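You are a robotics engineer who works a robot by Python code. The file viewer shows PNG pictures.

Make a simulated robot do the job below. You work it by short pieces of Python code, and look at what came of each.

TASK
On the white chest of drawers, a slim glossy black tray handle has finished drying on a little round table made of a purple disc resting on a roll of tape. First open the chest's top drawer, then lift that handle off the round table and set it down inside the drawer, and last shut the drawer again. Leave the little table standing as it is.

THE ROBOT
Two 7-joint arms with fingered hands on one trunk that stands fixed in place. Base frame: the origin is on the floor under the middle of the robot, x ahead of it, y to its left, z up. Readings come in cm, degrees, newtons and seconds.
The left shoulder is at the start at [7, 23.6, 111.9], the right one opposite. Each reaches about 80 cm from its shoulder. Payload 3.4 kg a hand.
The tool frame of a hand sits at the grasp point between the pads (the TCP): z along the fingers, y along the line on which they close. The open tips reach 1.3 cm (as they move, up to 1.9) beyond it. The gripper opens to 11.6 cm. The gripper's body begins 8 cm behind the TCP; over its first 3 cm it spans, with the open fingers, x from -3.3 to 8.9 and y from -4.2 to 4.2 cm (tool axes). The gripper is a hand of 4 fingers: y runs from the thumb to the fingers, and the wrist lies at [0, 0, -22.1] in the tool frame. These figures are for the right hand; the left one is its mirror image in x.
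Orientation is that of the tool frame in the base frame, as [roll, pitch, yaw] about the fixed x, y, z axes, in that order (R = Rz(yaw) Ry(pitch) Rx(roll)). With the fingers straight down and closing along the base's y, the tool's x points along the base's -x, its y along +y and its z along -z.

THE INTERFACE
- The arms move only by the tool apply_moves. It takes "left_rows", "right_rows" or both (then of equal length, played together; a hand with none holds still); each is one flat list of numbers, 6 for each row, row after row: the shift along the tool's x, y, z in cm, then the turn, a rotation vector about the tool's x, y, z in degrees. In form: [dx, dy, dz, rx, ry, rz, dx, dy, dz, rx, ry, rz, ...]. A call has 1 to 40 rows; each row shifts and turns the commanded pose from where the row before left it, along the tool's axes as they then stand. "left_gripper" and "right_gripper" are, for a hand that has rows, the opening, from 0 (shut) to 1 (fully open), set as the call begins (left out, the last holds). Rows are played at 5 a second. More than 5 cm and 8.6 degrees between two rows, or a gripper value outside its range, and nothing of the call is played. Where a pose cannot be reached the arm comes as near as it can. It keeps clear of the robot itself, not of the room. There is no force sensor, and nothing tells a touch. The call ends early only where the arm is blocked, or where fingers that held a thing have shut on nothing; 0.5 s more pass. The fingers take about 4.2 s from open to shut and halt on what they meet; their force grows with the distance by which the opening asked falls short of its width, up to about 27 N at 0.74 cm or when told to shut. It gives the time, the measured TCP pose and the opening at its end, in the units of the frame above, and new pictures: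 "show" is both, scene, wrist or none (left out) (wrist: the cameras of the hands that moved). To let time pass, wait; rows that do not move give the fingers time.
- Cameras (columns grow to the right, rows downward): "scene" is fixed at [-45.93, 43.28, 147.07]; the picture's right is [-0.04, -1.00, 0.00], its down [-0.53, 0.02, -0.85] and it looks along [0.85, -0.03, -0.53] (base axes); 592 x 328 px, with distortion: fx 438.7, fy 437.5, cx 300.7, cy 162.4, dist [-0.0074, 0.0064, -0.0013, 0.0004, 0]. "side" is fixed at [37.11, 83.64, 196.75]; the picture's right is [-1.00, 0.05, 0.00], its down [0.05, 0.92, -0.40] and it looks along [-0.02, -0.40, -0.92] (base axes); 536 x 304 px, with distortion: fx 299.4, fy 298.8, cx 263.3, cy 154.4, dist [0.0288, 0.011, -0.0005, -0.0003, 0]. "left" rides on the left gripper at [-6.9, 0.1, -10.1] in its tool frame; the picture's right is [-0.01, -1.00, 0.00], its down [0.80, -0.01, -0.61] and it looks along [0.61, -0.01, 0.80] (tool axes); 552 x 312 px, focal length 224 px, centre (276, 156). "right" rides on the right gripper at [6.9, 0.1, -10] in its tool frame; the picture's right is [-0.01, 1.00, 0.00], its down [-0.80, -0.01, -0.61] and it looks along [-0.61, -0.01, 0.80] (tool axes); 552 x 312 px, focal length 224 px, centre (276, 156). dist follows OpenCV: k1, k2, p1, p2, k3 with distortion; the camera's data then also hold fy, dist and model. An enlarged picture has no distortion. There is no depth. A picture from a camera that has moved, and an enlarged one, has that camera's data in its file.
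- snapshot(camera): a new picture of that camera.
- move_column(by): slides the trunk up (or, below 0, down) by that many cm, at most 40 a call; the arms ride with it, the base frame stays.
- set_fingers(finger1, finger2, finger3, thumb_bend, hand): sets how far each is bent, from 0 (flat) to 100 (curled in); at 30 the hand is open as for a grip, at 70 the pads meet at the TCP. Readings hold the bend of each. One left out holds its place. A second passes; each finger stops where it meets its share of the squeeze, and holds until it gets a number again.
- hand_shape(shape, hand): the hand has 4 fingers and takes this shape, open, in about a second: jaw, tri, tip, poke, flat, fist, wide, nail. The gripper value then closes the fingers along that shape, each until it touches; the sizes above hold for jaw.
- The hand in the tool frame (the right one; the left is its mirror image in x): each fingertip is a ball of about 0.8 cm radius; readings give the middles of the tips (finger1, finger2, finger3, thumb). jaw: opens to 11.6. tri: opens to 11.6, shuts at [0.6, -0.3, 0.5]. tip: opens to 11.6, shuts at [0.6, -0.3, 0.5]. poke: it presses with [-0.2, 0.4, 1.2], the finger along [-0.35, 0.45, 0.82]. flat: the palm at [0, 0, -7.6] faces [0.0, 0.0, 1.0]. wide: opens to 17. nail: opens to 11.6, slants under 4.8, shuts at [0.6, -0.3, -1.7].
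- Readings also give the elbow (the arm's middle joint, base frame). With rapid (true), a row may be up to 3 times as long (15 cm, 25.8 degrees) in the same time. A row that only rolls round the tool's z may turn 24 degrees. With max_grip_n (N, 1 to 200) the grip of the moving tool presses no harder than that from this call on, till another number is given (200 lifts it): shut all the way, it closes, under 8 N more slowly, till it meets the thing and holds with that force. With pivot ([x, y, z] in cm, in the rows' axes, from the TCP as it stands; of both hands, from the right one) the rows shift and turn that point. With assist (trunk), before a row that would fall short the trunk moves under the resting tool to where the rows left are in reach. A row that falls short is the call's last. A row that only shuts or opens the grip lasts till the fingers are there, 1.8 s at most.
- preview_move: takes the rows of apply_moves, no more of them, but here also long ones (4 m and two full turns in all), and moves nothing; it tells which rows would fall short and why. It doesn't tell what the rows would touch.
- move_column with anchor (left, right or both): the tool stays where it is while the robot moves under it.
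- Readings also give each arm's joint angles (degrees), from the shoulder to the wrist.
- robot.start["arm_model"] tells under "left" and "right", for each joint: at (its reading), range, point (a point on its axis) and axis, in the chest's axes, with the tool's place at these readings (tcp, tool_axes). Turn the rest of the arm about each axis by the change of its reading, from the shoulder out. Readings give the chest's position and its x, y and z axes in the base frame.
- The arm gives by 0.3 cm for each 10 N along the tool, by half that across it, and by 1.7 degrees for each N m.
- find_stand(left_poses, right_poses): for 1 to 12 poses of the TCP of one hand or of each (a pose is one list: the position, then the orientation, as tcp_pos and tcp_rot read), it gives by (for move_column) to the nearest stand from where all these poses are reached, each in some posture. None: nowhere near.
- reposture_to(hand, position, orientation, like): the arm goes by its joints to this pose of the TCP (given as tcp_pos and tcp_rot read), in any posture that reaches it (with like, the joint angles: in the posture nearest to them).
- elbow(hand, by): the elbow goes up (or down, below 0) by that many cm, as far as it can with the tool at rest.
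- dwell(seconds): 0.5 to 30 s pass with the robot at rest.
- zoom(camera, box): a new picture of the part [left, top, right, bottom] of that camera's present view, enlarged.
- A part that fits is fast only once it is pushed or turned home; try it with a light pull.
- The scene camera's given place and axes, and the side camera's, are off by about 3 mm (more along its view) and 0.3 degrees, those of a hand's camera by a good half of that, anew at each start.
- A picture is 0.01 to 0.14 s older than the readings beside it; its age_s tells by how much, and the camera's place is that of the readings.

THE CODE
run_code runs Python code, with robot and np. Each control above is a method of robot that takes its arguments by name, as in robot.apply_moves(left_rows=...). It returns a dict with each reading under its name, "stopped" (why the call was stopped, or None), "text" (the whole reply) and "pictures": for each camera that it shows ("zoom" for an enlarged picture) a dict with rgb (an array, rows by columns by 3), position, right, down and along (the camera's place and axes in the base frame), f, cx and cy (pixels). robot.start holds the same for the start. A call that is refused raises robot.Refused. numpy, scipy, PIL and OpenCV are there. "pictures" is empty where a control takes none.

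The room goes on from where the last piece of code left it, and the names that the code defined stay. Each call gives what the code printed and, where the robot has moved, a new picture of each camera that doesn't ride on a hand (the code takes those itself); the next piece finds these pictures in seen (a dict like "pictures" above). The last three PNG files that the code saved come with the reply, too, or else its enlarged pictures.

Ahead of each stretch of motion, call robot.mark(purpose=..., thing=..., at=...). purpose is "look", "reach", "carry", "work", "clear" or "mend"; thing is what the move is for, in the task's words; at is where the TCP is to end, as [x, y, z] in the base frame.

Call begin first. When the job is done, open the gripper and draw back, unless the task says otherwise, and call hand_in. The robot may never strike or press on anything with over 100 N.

Request:
begin()

```text
The code runs in /workdir/runs/start0.
time_s: 0.0
left_tcp_pos: [30.7, 37.43, 106.92]
left_tcp_rot: [-179.8, -0.1, -180.0]
left_width: 11.57
left_shape: jaw
left_bend: [30.0, 30.0, 30.0, 30.0]
left_fingertips: [[-1.86, 6.62, 0.48], [1.9, 6.58, 0.42], [1.9, -6.56, 0.45], [-1.91, -6.54, 0.49]]
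left_joint angles: [46.2, 99.1, -13.7, 124.0, -64.9, 112.7, -55.6]
left_elbow: [6.45, 50.71, 116.74]
right_tcp_pos: [47.08, 5.98, 117.88]
right_tcp_rot: [-180.0, 0.0, 180.0]
right_width: 11.6
right_shape: jaw
right_bend: [30.0, 30.0, 30.0, 30.0]
right_fingertips: [[1.93, 6.53, 0.47], [-1.9, 6.59, 0.53], [-1.88, -6.62, 0.48], [1.91, -6.58, 0.5]]
right_joint angles: [123.2, -13.8, -83.7, 32.8, 110.8, -115.1, -36.8]
right_elbow: [28.45, -14.51, 126.28]
trunk travel left (down, up): [-62.5, 31.5]
chest position: [0.32, 0.19, 111.92]
chest axes: [[1.0, 0.0, -0.0021], [0.0, 1.0, -0.0019], [0.0021, 0.0019, 1.0]]
at 0 s; pictures: scene, side
```

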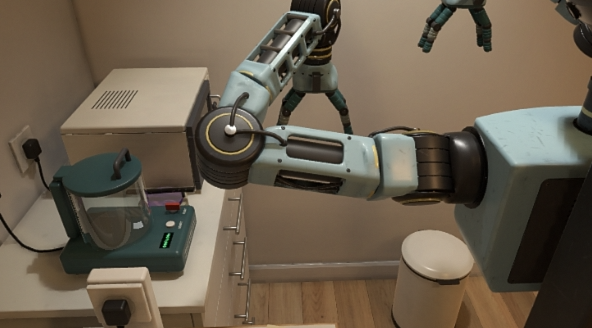

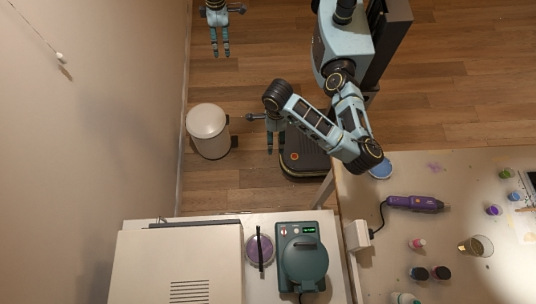

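```python
from PIL import Image
import json
print(robot.start.keys())
print(robot.start['arm_model'])
def sv(p,name,s=1):
    im=Image.fromarray(np.asarray(p['rgb']).astype(np.uint8))
    if s!=1: im=im.resize((int(im.width*s),int(im.height*s)),Image.LANCZOS)
    im.save(name)
z1=robot.zoom(camera='side',box=[200,190,360,304])['pictures']['zoom']
z2=robot.zoom(camera='scene',box=[130,150,310,328])['pictures']['zoom']
z3=robot.zoom(camera='side',box=[90,100,450,304])['pictures']['zoom']
for z in (z1,z2,z3): print({k:(v if k!='rgb' else v.shape) for k,v in z.items()})
```

```text
dict_keys(['stopped', 'text', 'time_s', 'left_tcp_pos', 'left_tcp_rot', 'left_width', 'left_shape', 'left_bend', 'left_fingertips', 'left_joint angles', 'left_elbow', 'right_tcp_pos', 'right_tcp_rot', 'right_width', 'right_shape', 'right_bend', 'right_fingertips', 'right_joint angles', 'right_elbow', 'trunk travel left (down, up)', 'chest position', 'chest axes', 'pictures', 'arm_model'])
{'left': {'at': [46.23, 99.05, -13.75, 124.0, -64.94, 112.67, -55.64], 'range': [[-66.0, 170.0], [-23.0, 147.0], [-147.0, 147.0], [2.0, 144.0], [-164.0, 164.0], [-115.0, 115.0], [-172.0, 172.0]], 'point': [[6.77, 16.71, 0.05], [6.77, 23.4, 0.07], [5.83, 31.5, 0.97], [6.06, 50.51, 4.64], [14.52, 47.84, 9.52], [30.22, 37.07, 17.5], [30.23, 37.08, 12.0]], 'axis': [[0.0, -1.0, -0.0019], [0.6903, -0.0014, 0.7235], [0.1139, -0.9873, -0.1105], [0.53, 0.1544, -0.8338], [-0.7604, 0.5219, -0.3866], [0.5646, 0.8254, 0.0038], [-0.0032, -0.0024, 1.0]], 'slides': [False, False, False, False, False, False, False], 'tcp': [30.29, 37.12, -4.64], 'tool_axes': [[-1.0, 0.0002, -0.0032], [0.0002, 1.0, 0.0024], [0.0032, 0.0024, -1.0]]}, 'right': {'at': [123.25, -13.84, -83.72, 32.82, 110.77, -115.13, -36.81], 'range': [[-66.0, 170.0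], [-23.0, 147.0], [-147.0, 147.0], [2.0, 144.0], [-164.0, 164.0], [-115.0, 115.0], [-172.0, 172.0]], 'point': [[6.77, -17.13, -0.01], [6.77, -23.82, -0.02], [13.42, -21.87, 4.36], [28.2, -14.54, 14.49], [35.34, -9.47, 19.57], [46.51, 5.46, 28.42], [46.53, 5.48, 22.92]], 'axis': [[0.0, -1.0, -0.0019], [0.55, 0.0016, -0.8352], [0.8109, 0.2383, 0.5344], [-0.5248, -0.1078, 0.8444], [0.5411, 0.7234, 0.4287], [0.8005, -0.5994, 0.001], [0.0034, 0.003, -1.0]], 'slides': [False, False, False, False, False, False, False], 'tcp': [46.59, 5.53, 6.28], 'tool_axes': [[-1.0, 0.0002, -0.0034], [0.0002, 1.0, 0.003], [0.0034, 0.003, -1.0]]}}
{'position': array([ 37.11,  83.64, 196.75]), 'right': array([-0.9987,  0.0519,  0.    ]), 'down': array([ 0.0477,  0.917 , -0.3959]), 'along': array([-0.0206, -0.3954, -0.9183]), 'f': 809.4, 'cx': 223.0, 'cy': -96.2, 'age_s': 0.103, 'rgb': (306, 536, 3)}
{'position': array([-45.93,  43.28, 147.07]), 'right': array([-0.0354, -0.9994,  0.    ]), 'down': array([-0.5319,  0.0189, -0.8466]), 'along': array([ 0.8461, -0.03  , -0.5322]), 'f': 803.5, 'cx': 444.2, 'cy': 22.7, 'age_s': 0.071, 'rgb': (328, 592, 3)}
{'position': array([ 37.11,  83.64, 196.75]), 'right': array([-0.9987,  0.0519,  0.    ]), 'down': array([ 0.0477,  0.917 , -0.3959]), 'along': array([-0.0206, -0.3954, -0.9183]), 'f': 451.0, 'cx': 258.0, 'cy': 82.0, 'age_s': 0.103, 'rgb': (306, 536, 3)}
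at 0 s; pictures: 002_zoom.png, 003_zoom.png, 004_zoom.png
```

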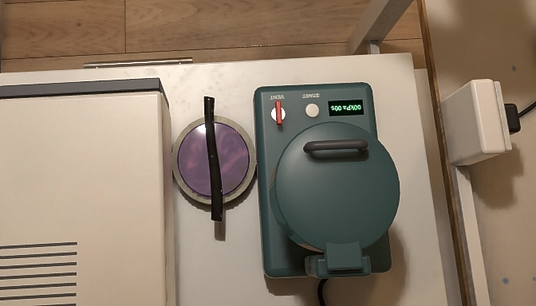

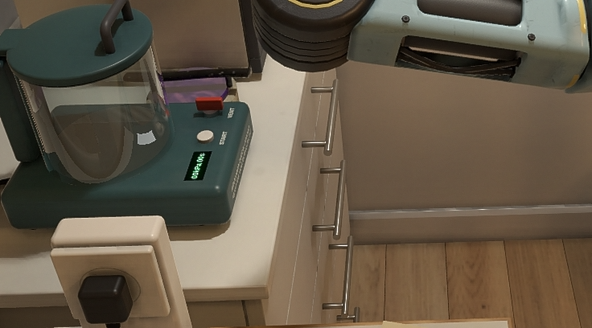

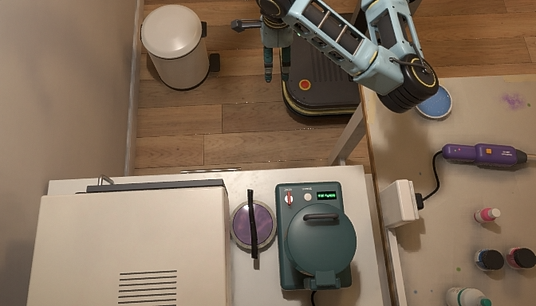

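```python
def zm(cam,box,name,s=2):
    p=robot.zoom(camera=cam,box=box)['pictures']['zoom']; sv(p,name,s); p['s']=s
    print(name,{k:(v if k!='rgb' else v.shape) for k,v in p.items() if k in('f','cx','cy','rgb')})
    return p
A=zm('side',[215,200,305,290],'a.png')
B=zm('scene',[140,175,260,245],'b.png')
C=zm('scene',[190,180,290,328],'c.png')
```

```text
a.png {'f': 1024.9, 'cx': 279.1, 'cy': -156.3, 'rgb': (306, 536, 3)}
b.png {'f': 2044.1, 'cx': 765.7, 'cy': -59.1, 'rgb': (328, 592, 3)}
c.png {'f': 966.7, 'cx': 430.0, 'cy': -39.0, 'rgb': (328, 592, 3)}
at 0 s; pictures: a.png, b.png, c.png
```

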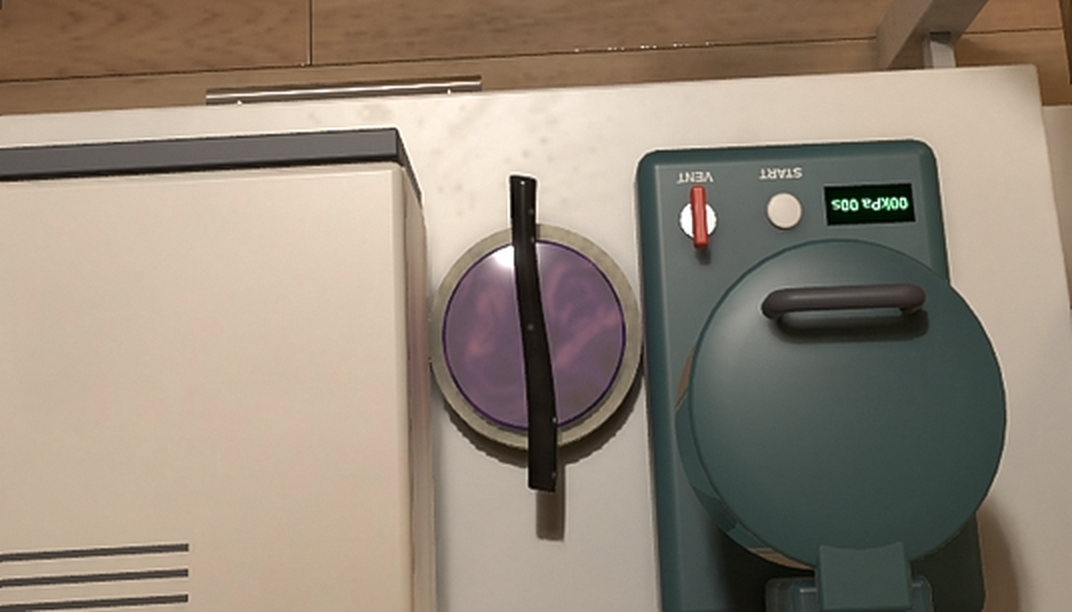

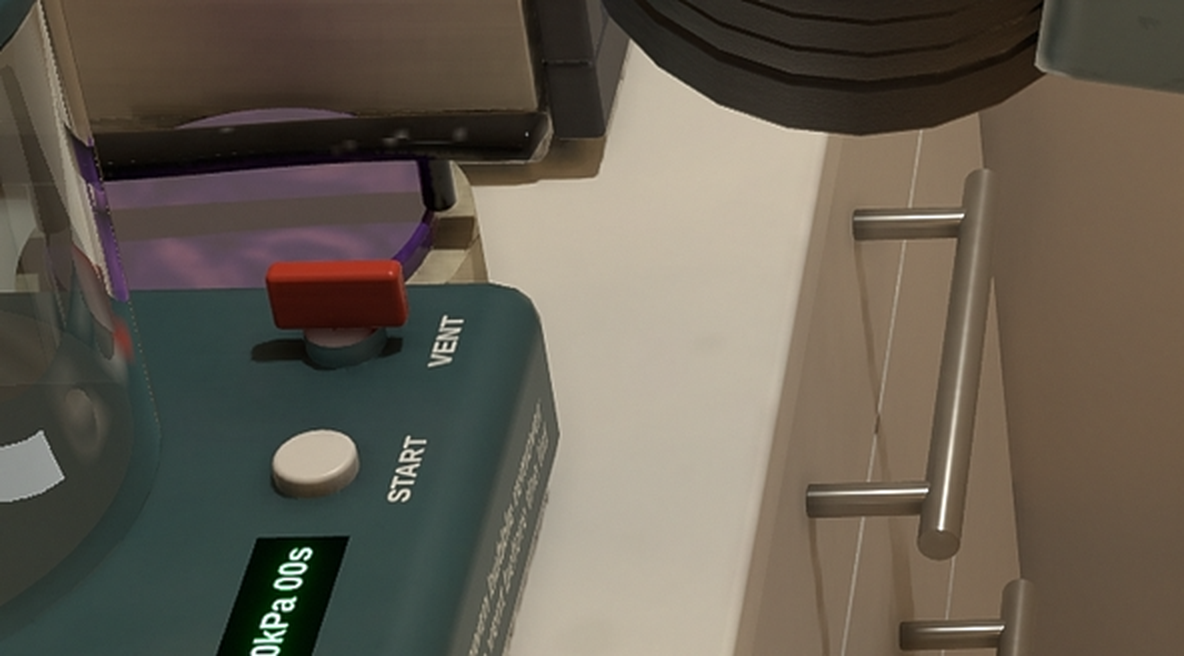

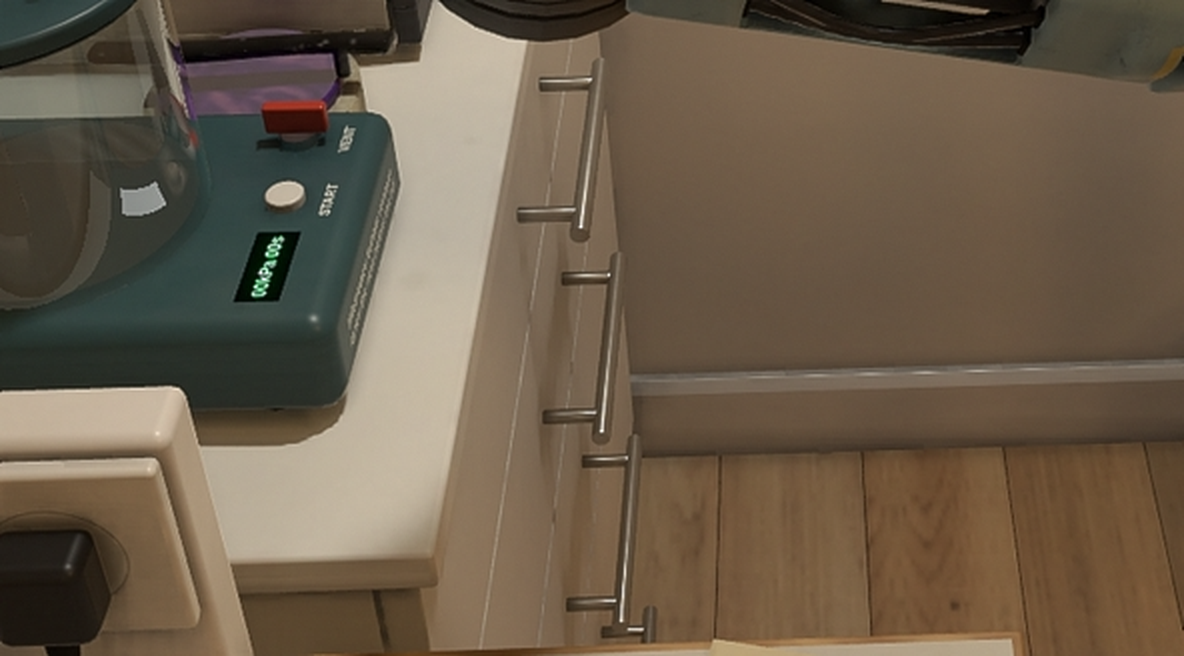

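```python
def ray(p,u,v):
    s=p.get('s',1); u=(u+.5)/s-.5; v=(v+.5)/s-.5
    d=np.array(p['along'])+np.array(p['right'])*(u-p['cx'])/p['f']+np.array(p['down'])*(v-p['cy'])/p['f']
    return np.array(p['position'],float),d/np.linalg.norm(d)
def tri(*obs):
    M=np.zeros((3,3));b=np.zeros(3);rs=[ray(*o) for o in obs]
    for o,d in rs:
        P=np.eye(3)-np.outer(d,d);M+=P;b+=P@o
    x=np.linalg.solve(M,b)
    return x.round(2),[round(float(np.linalg.norm(np.cross(x-o,d))),2) for o,d in rs]
def onp(p,u,v,ax,val):
    o,d=ray(p,u,v);return (o+d*(val-o[ax])/d[ax]).round(2)
def proj(p,X):
    d=np.array(X,float)-p['position'];s=p.get('s',1);z=d@p['along']
    return np.array([(p['cx']+p['f']*(d@p['right'])/z+.5)*s-.5,(p['cy']+p['f']*(d@p['down'])/z+.5)*s-.5]).round(1)
print('pull near',tri((A,481,83),(B,938,543)))
print('pull far',tri((A,207,97),(B,980,180)))
print('corner',tri((A,1035,66),(C,434,557)))
print('start',tri((A,784,210),(B,315,455)))
print('vent',tri((A,698,187),(B,403,263)),tri((A,701,246),(B,270,265)))
print('handle end',tri((A,523,177),(B,548,120)))
print('handle end2',tri((A,542,490),(C,88,50)))
print('microwave bottom',tri((A,424,200),(B,545,140)))
```

```text
pull near (array([40.32, 56.27, 71.85]), [0.35, 0.35])
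pull far (array([57.02, 56.36, 71.99]), [0.41, 0.41])
corner (array([ 8.8 , 58.97, 81.9 ]), [0.15, 0.15])
start (array([24.46, 67.32, 88.61]), [0.26, 0.26])
vent (array([28.99, 66.12, 90.37]), [0.17, 0.17]) (array([29.05, 69.09, 90.36]), [0.21, 0.21])
handle end (array([37.94, 64.69, 87.92]), [0.13, 0.13])
handle end2 (array([37.55, 80.28, 87.73]), [0.44, 0.44])
microwave bottom (array([43.14, 65.54, 83.88]), [0.78, 0.78])
at 0 s; pictures: none, as the robot has not moved
```

```python
D=zm('scene',[30,50,270,290],'d.png')
E=zm('scene',[400,0,510,62],'e.png')
F=zm('side',[100,190,290,304],'f.png')
```

```text
d.png {'f': 596.7, 'cx': 411.2, 'cy': 153.1, 'rgb': (328, 592, 3)}
e.png {'f': 2317.2, 'cx': -519.3, 'cy': 859.4, 'rgb': (328, 592, 3)}
f.png {'f': 808.3, 'cx': 450.2, 'cy': -95.7, 'rgb': (306, 536, 3)}
at 0 s; pictures: d.png, e.png, f.png
```

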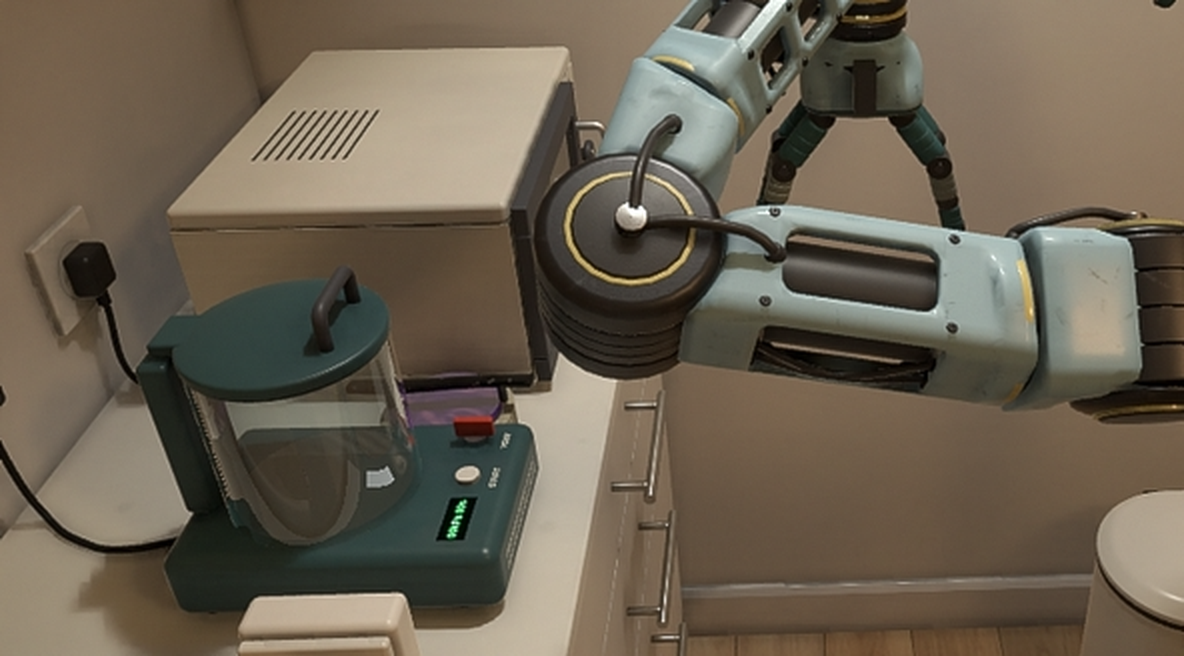

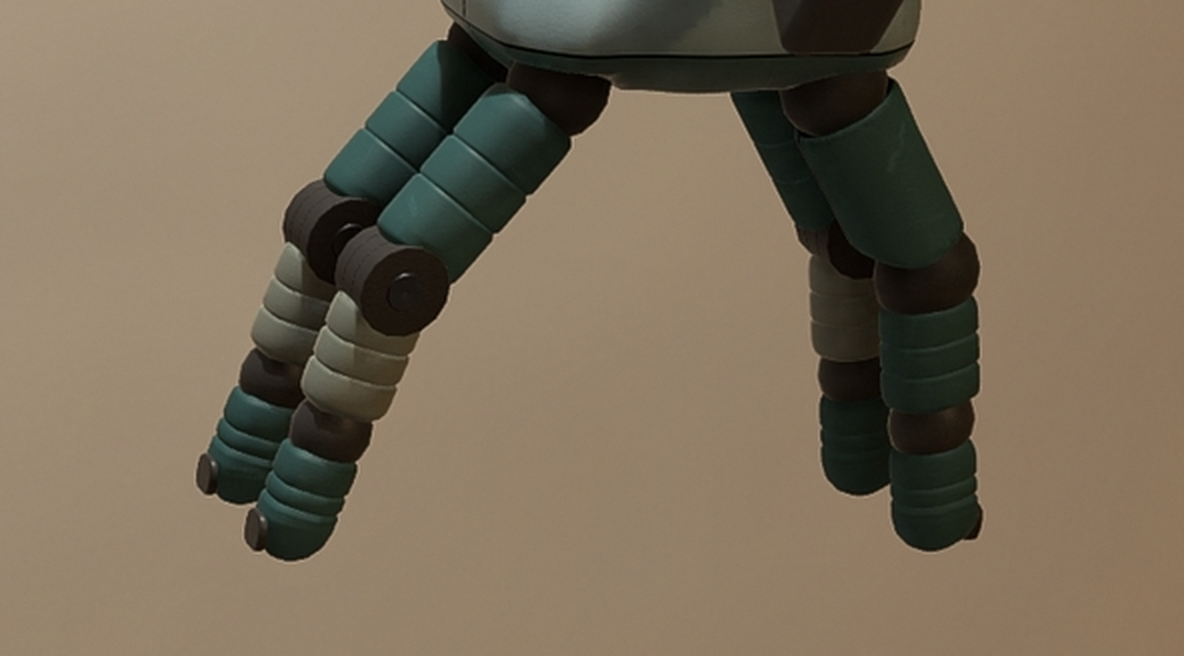

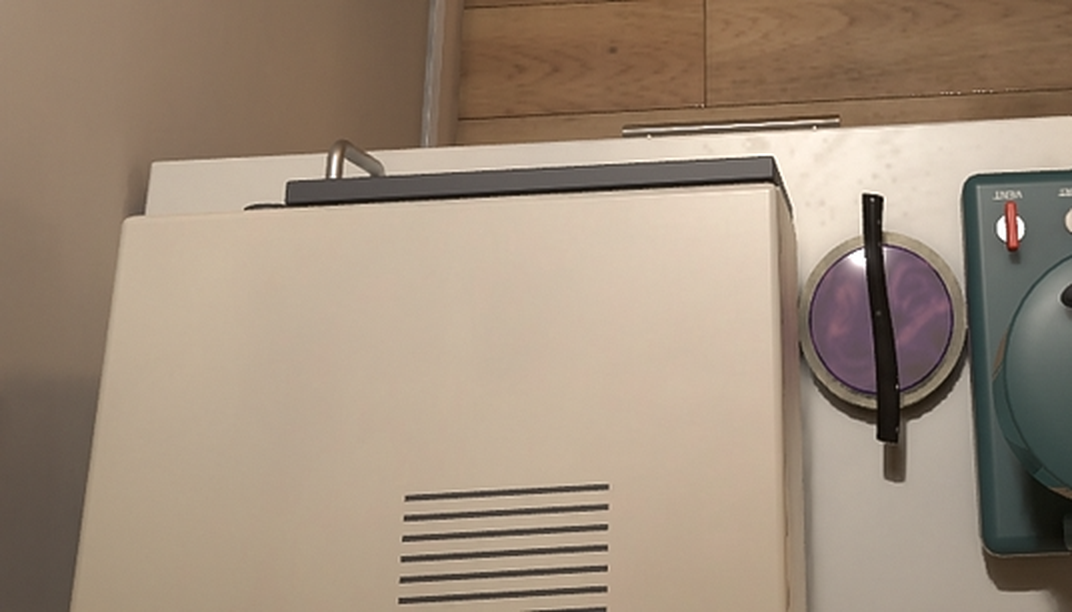

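```python
G=zm('scene',[255,20,385,140],'g.png')
H=zm('side',[235,220,285,275],'h.png')
L0=robot.snapshot(camera='left')['pictures']['left']; sv(L0,'l0.png',2); L0['s']=2
```

```text
g.png {'f': 1196.5, 'cx': 243.2, 'cy': 389.3, 'rgb': (328, 592, 3)}
h.png {'f': 1678.1, 'cx': 286.5, 'cy': -368.2, 'rgb': (306, 536, 3)}
at 0 s; pictures: g.png, h.png, l0.png
```

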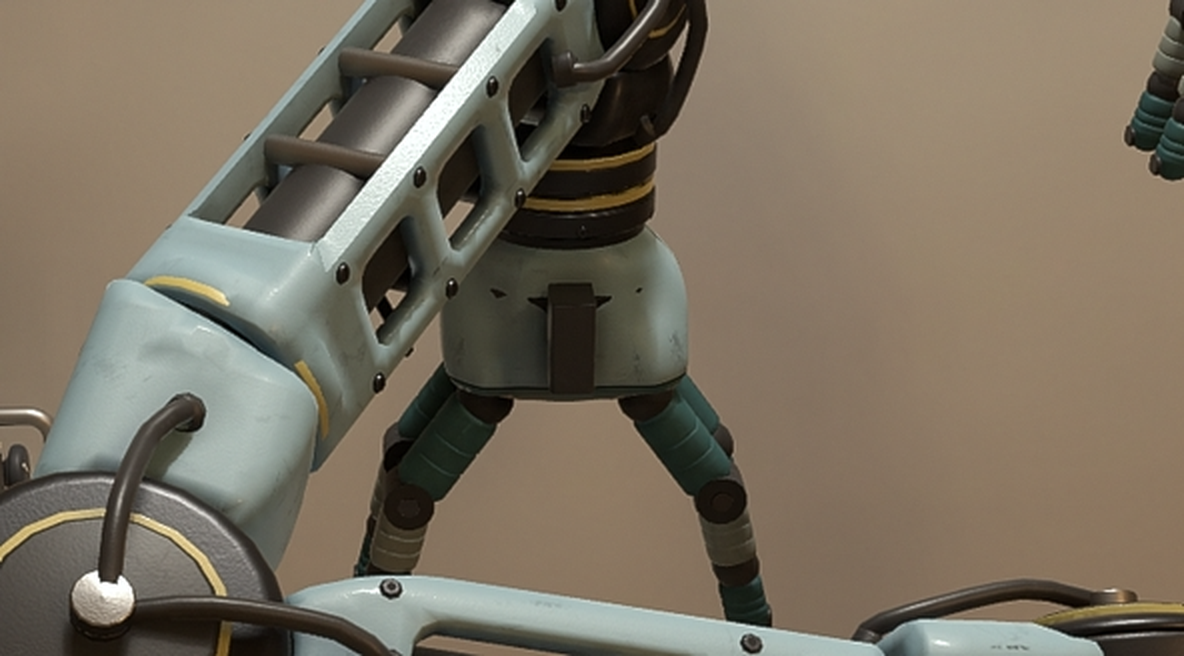

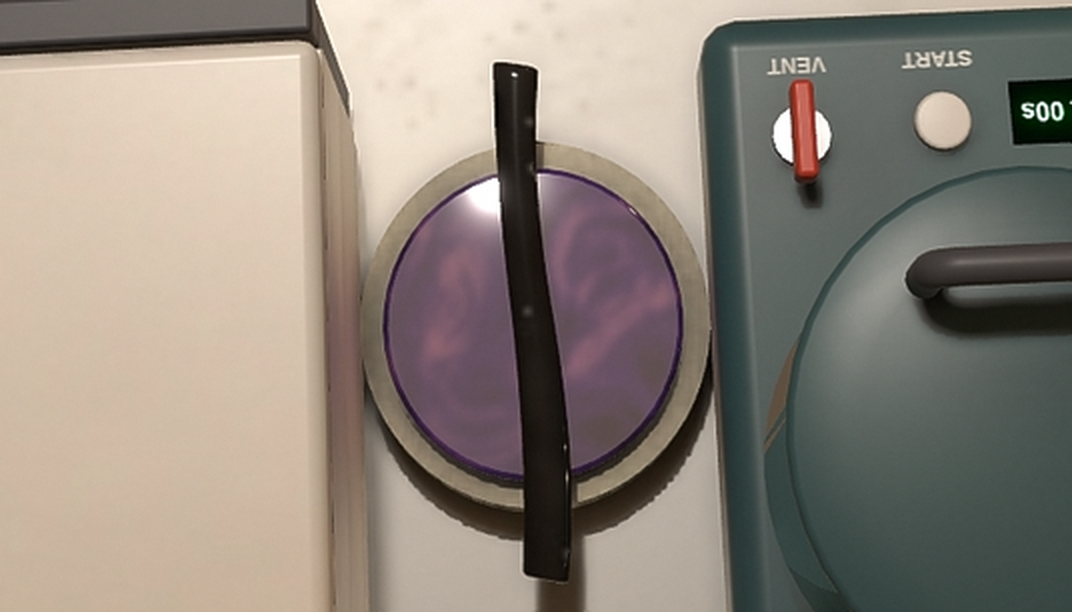

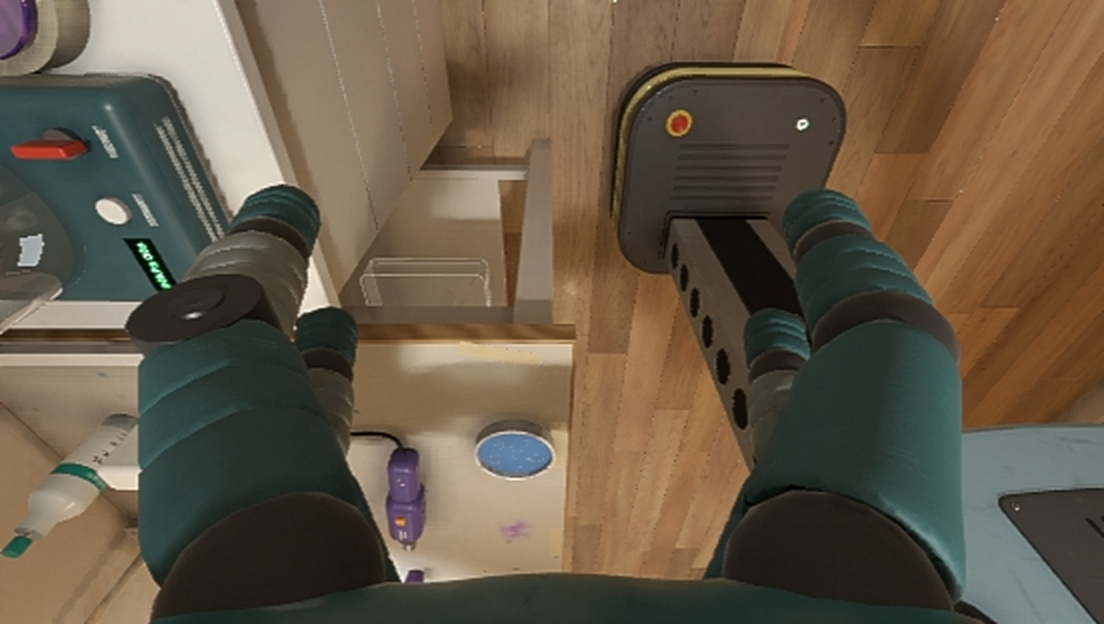

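```python
print('mw top front near',tri((F,775,186),(D,510,212)))
print('mw top front far',tri((F,124,217),(D,567,47)))
print('door top near',tri((F,775,156),(D,530,208)))
print('lid handle',tri((A,775,300),(D,345,272)),tri((A,915,297),(D,318,308)))
for z in (100,102,104):
    print(z,'lid',onp(A,690,400,2,z),onp(A,1004,410,2,z),onp(A,840,240,2,z),'| scene',onp(D,300,279,2,z),onp(D,260,390,2,z),onp(D,389,315,2,z))
print('top edge',onp(A,0,115,2,81.9),onp(A,500,90,2,81.9),onp(A,1035,66,2,81.9),onp(F,152,162,2,81.9))
print('post base', onp(B,808,500,2,71.9),onp(B,855,224,2,71.9), 'post at bar',onp(B,940,497,2,71.9))
print('top edge scene',onp(B,825,140,2,81.9),onp(B,735,650,2,81.9),onp(C,434,557,2,81.9))
print('side', onp(C,434,586,0,8.8),onp(C,420,590,0,9.8),onp(C,376,592,0,9.8))
for u,v in [(515,64),(519,180),(535,310),(547,450),(546,578),(494,64),(537,66),(524,575),(569,580)]: print(onp(H,u,v,2,87.8))
print('disc',onp(H,384,325,2,85.5),onp(H,684,325,2,85.5),onp(H,535,169,2,85.5),onp(H,535,481,2,85.5))
print('vent L',tri((A,698,187),(B,403,263),(L0,84,146)), 'start',tri((A,784,210),(B,315,455),(L0,110,210)))
I=zm('scene',[140,178,200,212],'i.png')
J=zm('left',[0,0,110,62],'j.png')
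```

```text
mw top front near (array([ 43.55,  66.13, 100.76]), [0.13, 0.13])
mw top front far (array([ 80.93,  66.43, 101.71]), [0.44, 0.44])
door top near (array([ 43.5 ,  64.43, 101.13]), [0.11, 0.11])
lid handle (array([ 27.05,  73.69, 104.88]), [0.37, 0.37]) (array([ 21.19,  73.75, 105.53]), [0.16, 0.16])
100 lid [ 30.88  76.9  100.  ] [ 16.92  78.05 100.  ] [ 23.44  70.3  100.  ] | scene [ 34.33  80.7  100.  ] [ 19.8   78.52 100.  ] [ 28.89  72.45 100.  ]
102 lid [ 31.01  77.04 102.  ] [ 17.34  78.17 102.  ] [ 23.72  70.58 102.  ] | scene [ 30.92  79.11 102.  ] [ 17.    77.02 102.  ] [ 25.71  71.21 102.  ]
104 lid [ 31.14  77.18 104.  ] [ 17.75  78.28 104.  ] [ 24.01  70.85 104.  ] | scene [ 27.51  77.52 104.  ] [ 14.21  75.53 104.  ] [ 22.53  69.97 104.  ]
top edge [67.13 58.57 81.9 ] [39.11 58.62 81.9 ] [ 8.86 58.82 81.9 ] [88.83 58.58 81.9 ]
post base [41.98 60.34 71.9 ] [54.74 60.37 71.9 ] post at bar [41.98 56.68 71.9 ]
top edge scene [45.19 59.31 81.9 ] [25.08 59.15 81.9 ] [ 8.73 59.1  81.9 ]
side [ 8.8  59.34 80.  ] [ 9.8  60.25 78.54] [ 9.8  62.14 78.5 ]
[37.99 64.52 87.8 ]
[38.03 68.14 87.8 ]
[37.71 72.11 87.8 ]
[37.54 76.25 87.8 ]
[37.75 79.9  87.8 ]
[38.66 64.48 87.8 ]
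[37.29 64.62 87.8 ]
[38.41 79.78 87.8 ]
[37.05 79.99 87.8 ]
disc [42.53 72.08 85.5 ] [33.02 72.57 85.5 ] [37.51 67.5  85.5 ] [37.96 76.99 85.5 ]
vent L (array([29.02, 65.93, 89.85]), [0.05, 0.55, 0.52]) start (array([24.42, 67.31, 88.66]), [0.27, 0.26, 0.05])
i.png {'f': 4211.0, 'cx': 1552.2, 'cy': -150.8, 'rgb': (328, 592, 3)}
j.png {'f': 1123.0, 'cx': 1385.0, 'cy': 782.8, 'rgb': (312, 552, 3)}
at 0 s; pictures: i.png, j.png
```

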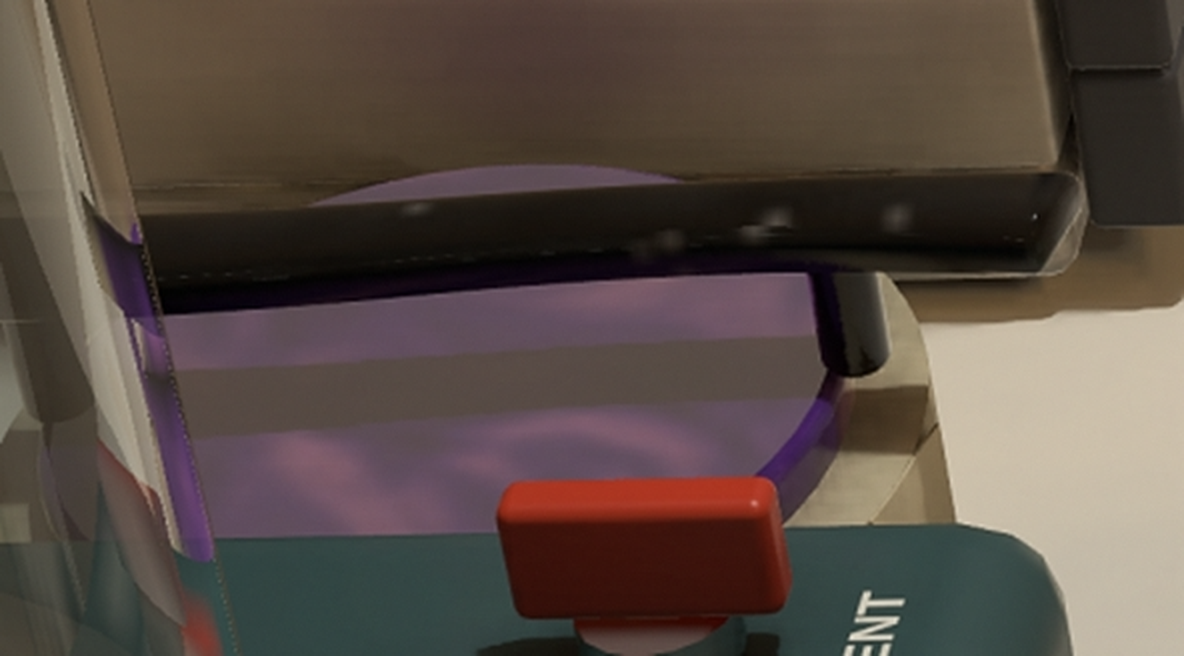

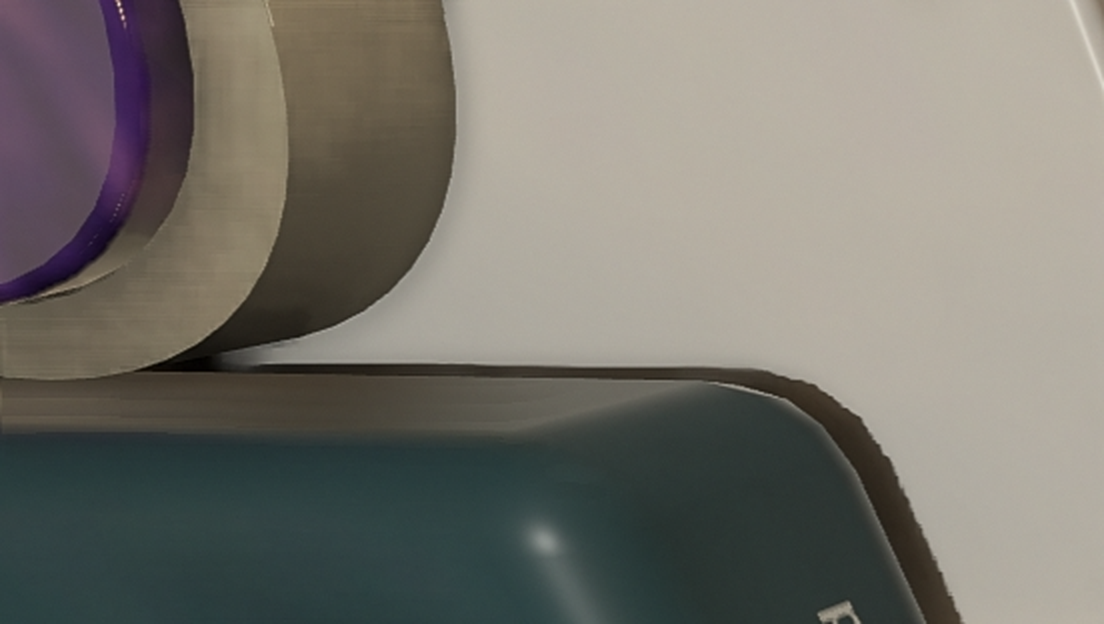

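```python
from scipy.spatial.transform import Rotation as Rot, Slerp
from scipy.interpolate import PchipInterpolator
R0=Rot.from_matrix(np.array([[-1,0,0],[0,1,0],[0,0,-1.]]))
def rx(a): return Rot.from_euler('x',a,degrees=True)
def ry(a): return Rot.from_euler('y',a,degrees=True)
def rz(a): return Rot.from_euler('z',a,degrees=True)
last=robot.start
def cur(r=None):
    r=r or last
    return np.array(r['left_tcp_pos'],float),Rot.from_euler('xyz',r['left_tcp_rot'],degrees=True)
def torows(poses,start):
    p,R=start;rows=[]
    for q,S in poses:
        rows+=list(R.inv().apply(np.array(q)-p))+list((R.inv()*S).as_rotvec(degrees=True));p,R=np.array(q,float),S
    return [float(x) for x in rows]
def path(wps,start,v=4.0,w=7.0,nmin=2):
    P=np.array([start[0]]+[x[0] for x in wps],float);Rs=[start[1]]+[x[1] for x in wps]
    seg=[max(np.linalg.norm(P[i+1]-P[i])/v,np.degrees((Rs[i].inv()*Rs[i+1]).magnitude())/w,1e-3) for i in range(len(wps))]
    T=np.r_[0,np.cumsum(seg)];f=PchipInterpolator(T,P);sl=Slerp(T,Rot.concatenate(Rs))
    n=max(nmin,int(np.ceil(T[-1]))+2)
    sp=np.array([min(1,(i+1)/3,(n-i)/3) for i in range(n)]);t=np.minimum(np.cumsum(sp)/sp.sum()*T[-1],T[-1])
    return [(f(x),sl(x)) for x in t]
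def rep(r):
    for k in ('stopped','time_s','left_tcp_pos','left_tcp_rot','left_width','left_bend','left_fingertips','left_joint angles','left_elbow','chest position'): print(k,r.get(k))
CMD=cur()
def go(wps,v=4.0,w=7.0,nmin=2,**kw):
    global last,CMD
    ps=path(wps,CMD,v,w,nmin)
    last=robot.apply_moves(left_rows=torows(ps,CMD),**kw);CMD=(np.array(ps[-1][0]),ps[-1][1]);rep(last)
    if last['stopped']: print(last['text']);CMD=cur()
    return last
def pv(wps,start=None):
    print(robot.preview_move(left_rows=torows(wps,start or CMD))['text'])
Rp=rx(70)*R0; print(Rp.as_matrix().round(2))
bar=np.array([48.5,56.5,71.9]);zp=Rp.apply([0,0,1])
Rg=rx(8)*ry(-2)*rz(-90)*R0; print(Rg.as_matrix().round(2))
Rg2=rx(8)*ry(-2)*rz(90)*R0
base=[(bar-7*zp,Rp),(bar,Rp),(bar-[0,12,0],Rp),(bar-[0,25,0],Rp),(bar-[0,25,0]-4*zp,Rp)]
pv(base)
for R in (Rg,Rg2):
    pv(base+[([46,30,90],rx(50)*R0),([37.8,60,102],R),([37.8,72.2,96],R),([37.8,72.2,87.5],R),([37.8,72.2,95],R),([37.8,48,95],R),([37.8,48,68],R)])
```

```text
[[-1.    0.    0.  ]
 [ 0.    0.34  0.94]
 [ 0.    0.94 -0.34]]
[[-0.    1.    0.03]
 [ 0.99 -0.    0.14]
 [ 0.14  0.03 -0.99]]
left hand would fall short: row 1, 2, 3, 4, 5 (row 1: joint 1, 2 at its end (1 is at the shoulder); short by 8.1 cm and 15.0 degrees; another posture of the arm reaches the last pose; with assist the robot looks for a place from which the rows are in reach)
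left fingertips at the last pose, as now bent (base frame): [[50.4, 30.5, 79.4], [46.6, 30.5, 79.4], [46.6, 26.1, 67.0], [50.4, 26.1, 67.0]]
left hand would fall short: row 1, 2, 3, 4, 5, 6, 7, 8, 9, 10, 11 (row 1: joint 1, 2 at its end (1 is at the shoulder); short by 8.1 cm and 15.0 degrees; another posture of the arm reaches the last pose; with assist the robot looks for a place from which the rows are in reach)
left fingertips at the last pose, as now bent (base frame): [[44.4, 46.3, 67.6], [44.4, 50.0, 68.2], [31.2, 50.1, 67.7], [31.2, 46.3, 67.2]]
left hand would fall short: row 1, 2, 3, 4, 5, 6 (row 1: joint 1, 2 at its end (1 is at the shoulder); short by 8.1 cm and 15.0 degrees; another posture of the arm reaches the last pose; with assist the robot looks for a place from which the rows are in reach)
left fingertips at the last pose, as now bent (base frame): [[31.2, 50.1, 67.7], [31.2, 46.3, 67.2], [44.4, 46.3, 67.6], [44.4, 50.0, 68.2]]
at 0 s; pictures: scene, side
```

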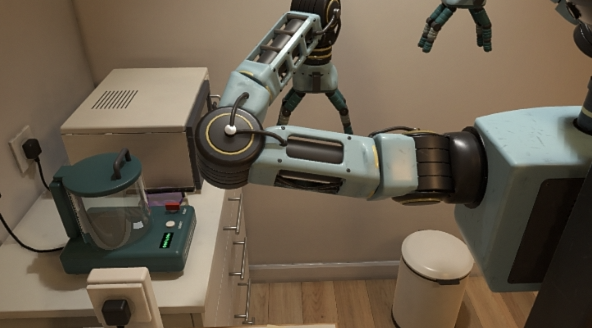

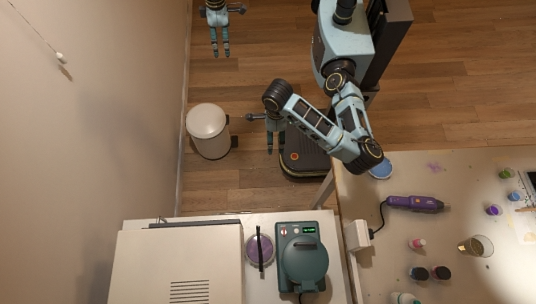

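```python
from scipy.optimize import least_squares
M=robot.start['arm_model']['left']
q0=np.array(M['at']);RNG=np.array(M['range']);PT=np.array(M['point']);AX=np.array(M['axis']);AX/=np.linalg.norm(AX,axis=1)[:,None]
CP=np.array(robot.start['chest position']);CA=np.array(robot.start['chest axes']).T
def fk(q,dz=0):
    R=np.eye(3);t=np.zeros(3);pts=[]
    for i in range(7):
        pts.append(R@PT[i]+t)
        Ri=Rot.from_rotvec(AX[i]*np.radians(q[i]-q0[i])).as_matrix()
        t=R@(PT[i]-Ri@PT[i])+t;R=R@Ri
    p=R@np.array(M['tcp'])+t;Rt=R@np.array(M['tool_axes']).T
    o=CP+[0,0,dz]
    return CA@p+o,Rot.from_matrix(CA@Rt),np.array(pts)@CA.T+o
def ik(p,R,qi,dz=0,wc=0.3):
    mid=RNG.mean(1);hw=(RNG[:,1]-RNG[:,0])/2
    def f(q):
        a,b,_=fk(q,dz)
        return np.r_[a-p,(b*R.inv()).as_rotvec(degrees=True)*.5,wc*((q-mid)/hw)**3]
    s=least_squares(f,np.clip(qi,RNG[:,0]+.1,RNG[:,1]-.1),bounds=(RNG[:,0],RNG[:,1]),max_nfev=80)
    return s.x,np.linalg.norm(s.fun[:6])
print(fk(q0)[0],fk(q0)[2][3])
rng=np.random.default_rng(0)
tg={'pre':(bar-7*zp,Rp),'bar':(bar,Rp),'open':(bar-[0,25,0],Rp),'g':(np.array([37.8,72.2,87.5]),Rg),'g2':(np.array([37.8,72.2,87.5]),Rg2),'pl':(np.array([37.8,48,68]),Rg),'pl2':(np.array([37.8,48,68]),Rg2)}
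for k,(p,R) in tg.items():
    sols=[]
    for i in range(10):
        q,e=ik(p,R,rng.uniform(RNG[:,0],RNG[:,1]))
        if e<.2 and not any(np.abs(q-s).max()<10 for s in sols): sols.append(q)
    for q in sols: print(k,q.round(0),'elbow',fk(q)[2][3].round(0))
```

```text
[ 30.600256  37.301184 107.145863] [  6.389744  50.708816 116.451305]
pre [ 19.   1.   9.  66. 107.  80. -89.] elbow [19. 25. 87.]
pre [ 77. -21. 132.  66. -31.  44. -41.] elbow [ 32.  16. 104.]
pre [ 21.  19. -17.  66. -45. -94. 100.] elbow [19. 32. 88.]
pre [ 19.   6.   3.  66. -66. -84.  93.] elbow [19. 26. 87.]
pre [  73.   36. -125.   66. -138.   96.  -36.] elbow [ 29.  38. 104.]
bar [ 26.  29. -28.  54. -32. -87. 108.] elbow [20. 35. 91.]
bar [ 25.   3.  21.  54. -79. -68.  95.] elbow [21. 26. 88.]
bar [ 72.  -7. 135.  54. 141. -44. 140.] elbow [ 33.  22. 102.]
bar [ 37. -11.  57.  54.  64.  51. -83.] elbow [25. 21. 91.]
bar [ 23.  21. -12.  54. -47. -82. 102.] elbow [20. 33. 89.]
bar [ 24.   4.  20.  54. 103.  69. -85.] elbow [21. 27. 88.]
open [ 23. -10. -10.  53. 108.  99. -74.] elbow [20. 18. 88.]
open [  69.    9. -127.   53. -123.  106.  -29.] elbow [ 32.  25. 100.]
open [  24.   -7.  -16.   53.  -66. -102.  107.] elbow [21. 19. 88.]
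g [-40. 115.  -7.  51. -46.  62. 141.] elbow [ 16.  49. 119.]
g [ 86.  30.  90.  51. -85. -81. -81.] elbow [ 29.  40. 110.]
g [ 93.  30. 100.  51.  81.  75.  99.] elbow [ 29.  40. 113.]
g [ 65.  83. -65.  51.  82. -82. -32.] elbow [ 13.  50. 111.]
g [ -60.  139.  -47.   51. -155.  -57.  -67.] elbow [ 25.  43. 120.]
g2 [ 93.  30.  99.  51.  82.  75. -81.] elbow [ 29.  40. 112.]
g2 [ 72.  83. -74.  51. -96.  81. -32.] elbow [ 13.  50. 111.]
g2 [-40. 107.   8.  51. 116. -68. 146.] elbow [ 15.  50. 116.]
g2 [ -61.  139.  -47.   51. -153.  -57.  113.] elbow [ 25.  43. 120.]
g2 [ 62.  83. -61.  51.  81. -83. 148.] elbow [ 13.  50. 110.]
pl [ 89.  -8. 130.  96. 100.  42.  87.] elbow [ 34.  22. 110.]
pl [  45.   81.  -80.   96. -112.   57. -156.] elbow [ 12.  50. 107.]
pl [ 12.  77. -42.  96.  63. -63.  21.] elbow [ 11.  50. 105.]
pl [-10.  57.  -4.  96.  47. -80.   9.] elbow [ 7. 46. 97.]
pl [ 23.  79. -56.  96.  65. -61.  22.] elbow [ 11.  50. 106.]
pl [ 86. -11. 127.  96. -78. -46. -92.] elbow [ 34.  21. 108.]
pl [ 51. -21.  87.  96. 128.  75. 104.] elbow [28. 16. 95.]
pl2 [ 89.  -9. 130.  96. 100.  43. -93.] elbow [ 34.  22. 109.]
pl2 [  34.   80.  -68.   96. -113.   59.   23.] elbow [ 12.  50. 107.]
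pl2 [ -63.  120.    7.   96.   89.  -32. -149.] elbow [ 21.  47. 116.]
pl2 [ 13.  -4.  44.  96. -16. -96. 134.] elbow [15. 24. 86.]
pl2 [ 87. -10. 127.  96. -78. -45.  88.] elbow [ 34.  21. 109.]
at 0 s; pictures: none, as the robot has not moved
```

```python
for a in (50,60,70):
    Rp=rx(a)*R0;zp=Rp.apply([0,0,1])
    tail=[(bar-7*zp,Rp),(bar,Rp),(bar-[0,12,0],Rp),(bar-[0,25,0],Rp),(bar-[0,25,0]-4*zp,Rp)]
    for via in ([],[([48,42,98],rx(15)*R0)],[([46,44,85],rx(15)*R0)],[([40,42,85],rx(5)*R0)]):
        print(a,[v[0] for v in via],robot.preview_move(left_rows=torows(via+tail,CMD))['text'].split('\n')[0])
```

```text
50 [] every row is in reach
50 [[48, 42, 98]] left hand would fall short: row 2, 3, 4, 5, 6 (row 2: joint 1, 2 at its end (1 is at the shoulder); short by 3.2 cm and 5.0 degrees; another posture of the arm reaches the last pose; with assist the robot looks for a place from which the rows are in reach)
50 [[46, 44, 85]] every row is in reach
50 [[40, 42, 85]] every row is in reach
60 [] every row is in reach
60 [[48, 42, 98]] left hand would fall short: row 2, 3, 4, 5, 6 (row 2: joint 1, 2 at its end (1 is at the shoulder); short by 5.9 cm and 11.0 degrees; another posture of the arm reaches the last pose; with assist the robot looks for a place from which the rows are in reach)
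60 [[46, 44, 85]] every row is in reach
60 [[40, 42, 85]] every row is in reach
70 [] left hand would fall short: row 1, 2, 3, 4, 5 (row 1: joint 1, 2 at its end (1 is at the shoulder); short by 8.1 cm and 15.0 degrees; another posture of the arm reaches the last pose; with assist the robot looks for a place from which the rows are in reach)
70 [[48, 42, 98]] left hand would fall short: row 2, 3, 4, 5, 6 (row 2: joint 1, 2 at its end (1 is at the shoulder); short by 8.4 cm and 19.0 degrees; another posture of the arm reaches the last pose; with assist the robot looks for a place from which the rows are in reach)
70 [[46, 44, 85]] every row is in reach
70 [[40, 42, 85]] every row is in reach
at 0 s; pictures: scene, side
```

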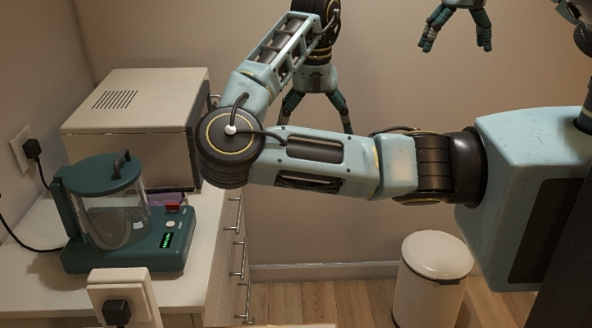

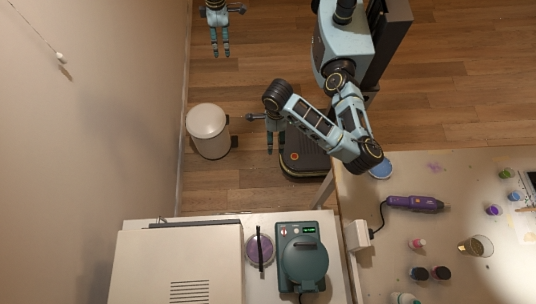

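```python
Rp=rx(65)*R0;zp=Rp.apply([0,0,1])
w=[([40,43,86],rx(20)*R0),(bar-6*zp,Rp)]
ps=path(w,CMD)
t=robot.preview_move(left_rows=torows(ps+[(bar,Rp),(bar-[0,12,0],Rp),(bar-[0,25,0],Rp),(bar-[0,25,0]-4*zp,Rp)],CMD))['text'];print(len(ps),t)
if t.startswith('every'):
    robot.mark(purpose='reach',thing="the chest's top drawer",at=[float(x) for x in bar])
    r=go(w,left_gripper=0.36,show='wrist')
    L1=r['pictures']['left'];sv(L1,'l1.png',2);L1['s']=2
```

```text
15 every row is in reach
left fingertips at the last pose, as now bent (base frame): [[50.4, 31.2, 79.5], [46.6, 31.2, 79.5], [46.6, 25.6, 67.5], [50.4, 25.6, 67.5]]
stopped None
time_s 4.3
left_tcp_pos [48.46, 51.13, 74.62]
left_tcp_rot [114.8, 0.2, 179.8]
left_width 4.14
left_bend [56.0, 56.0, 56.0, 56.0]
left_fingertips [[-1.92, 2.89, 0.43], [1.88, 2.92, 0.51], [1.89, -2.93, 0.49], [-1.89, -2.87, 0.49]]
left_joint angles [52.2, 45.9, -83.8, 71.4, -163.5, 100.7, -51.6]
left_elbow [23.82, 41.21, 99.18]
chest position [0.31, 0.32, 111.94]
at 4 s; pictures: scene, side, l1.png
```

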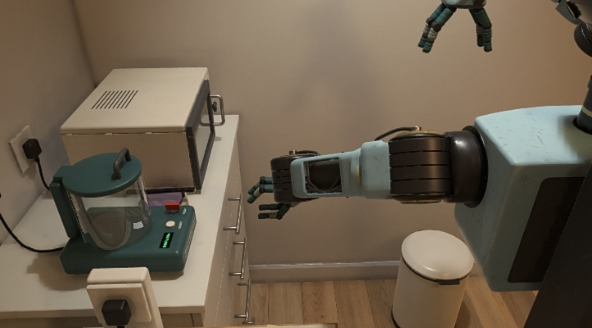

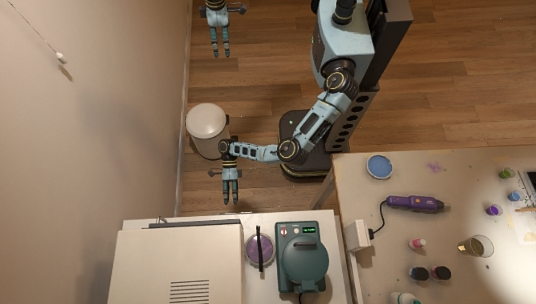

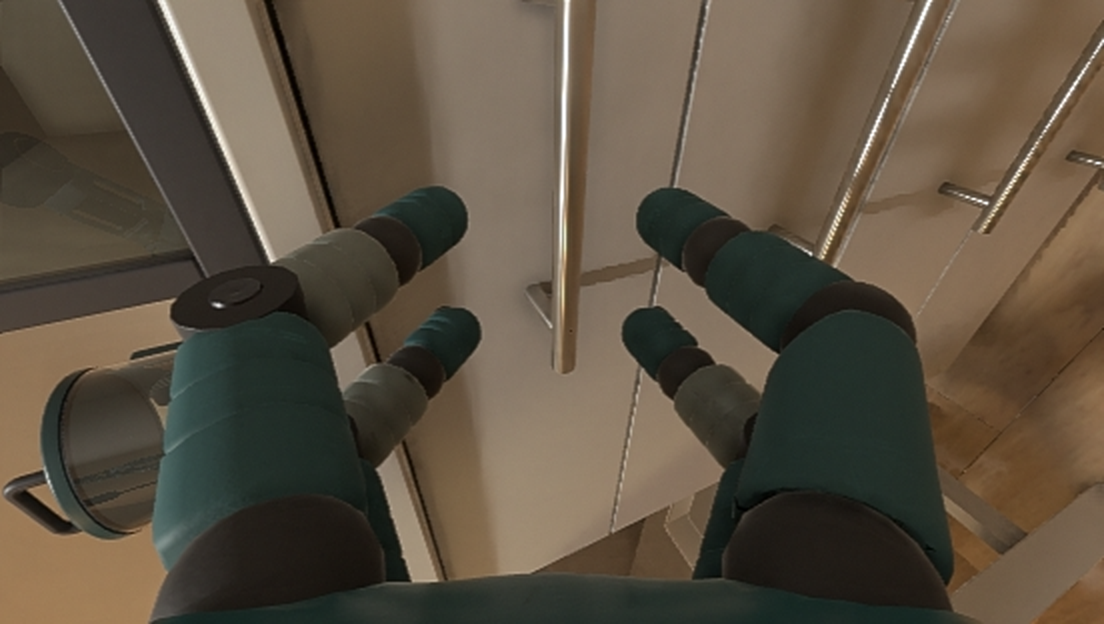

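```python
print(tri((A,481,83),(B,938,543),(L1,563,368)),tri((B,938,543),(L1,563,368)),tri((A,481,83),(L1,563,368)))
print('post base',tri((B,808,500),(L1,536,291)))
for y in (56.3,56.6): print([onp(L1,u,v,1,y) for u,v in [(575,5),(570,150),(563,368)]])
print('drawer edges',[onp(L1,u,v,1,60.2) for u,v in [(705,5),(612,530),(272,5),(330,200)]])
pv([(bar+[0,0,-.3]+.5*zp,Rp),(bar-[0,12,0.4],Rp),(bar-[0,25,0.4],Rp),(bar-[0,25,0]-4*zp,Rp)])
K=zm('scene',[215,155,315,235],'k.png')
```

```text
(array([40.25, 56.15, 71.73]), [0.3, 0.44, 0.28]) (array([39.98, 56.36, 71.7 ]), [0.3, 0.3]) (array([40.36, 55.83, 71.71]), [0.11, 0.11])
post base (array([42.09, 60.2 , 71.49]), [0.3, 0.3])
[array([54.6 , 56.3 , 71.47]), array([50.37, 56.3 , 71.47]), array([39.69, 56.3 , 71.44])]
[array([54.59, 56.6 , 71.31]), array([50.27, 56.6 , 71.32]), array([39.36, 56.6 , 71.29])]
drawer edges [array([54.34, 60.2 , 63.24]), array([ 9.9 , 60.2 , 63.12]), array([54.5 , 60.2 , 79.63]), array([48.37, 60.2 , 79.66])]
every row is in reach
left fingertips at the last pose, as now bent (base frame): [[50.4, 29.6, 76.1], [46.6, 29.6, 76.1], [46.6, 27.2, 70.9], [50.4, 27.2, 70.9]]
k.png {'f': 1793.1, 'cx': 442.1, 'cy': 30.1, 'rgb': (328, 592, 3)}
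at 4 s; pictures: scene, side, k.png
```

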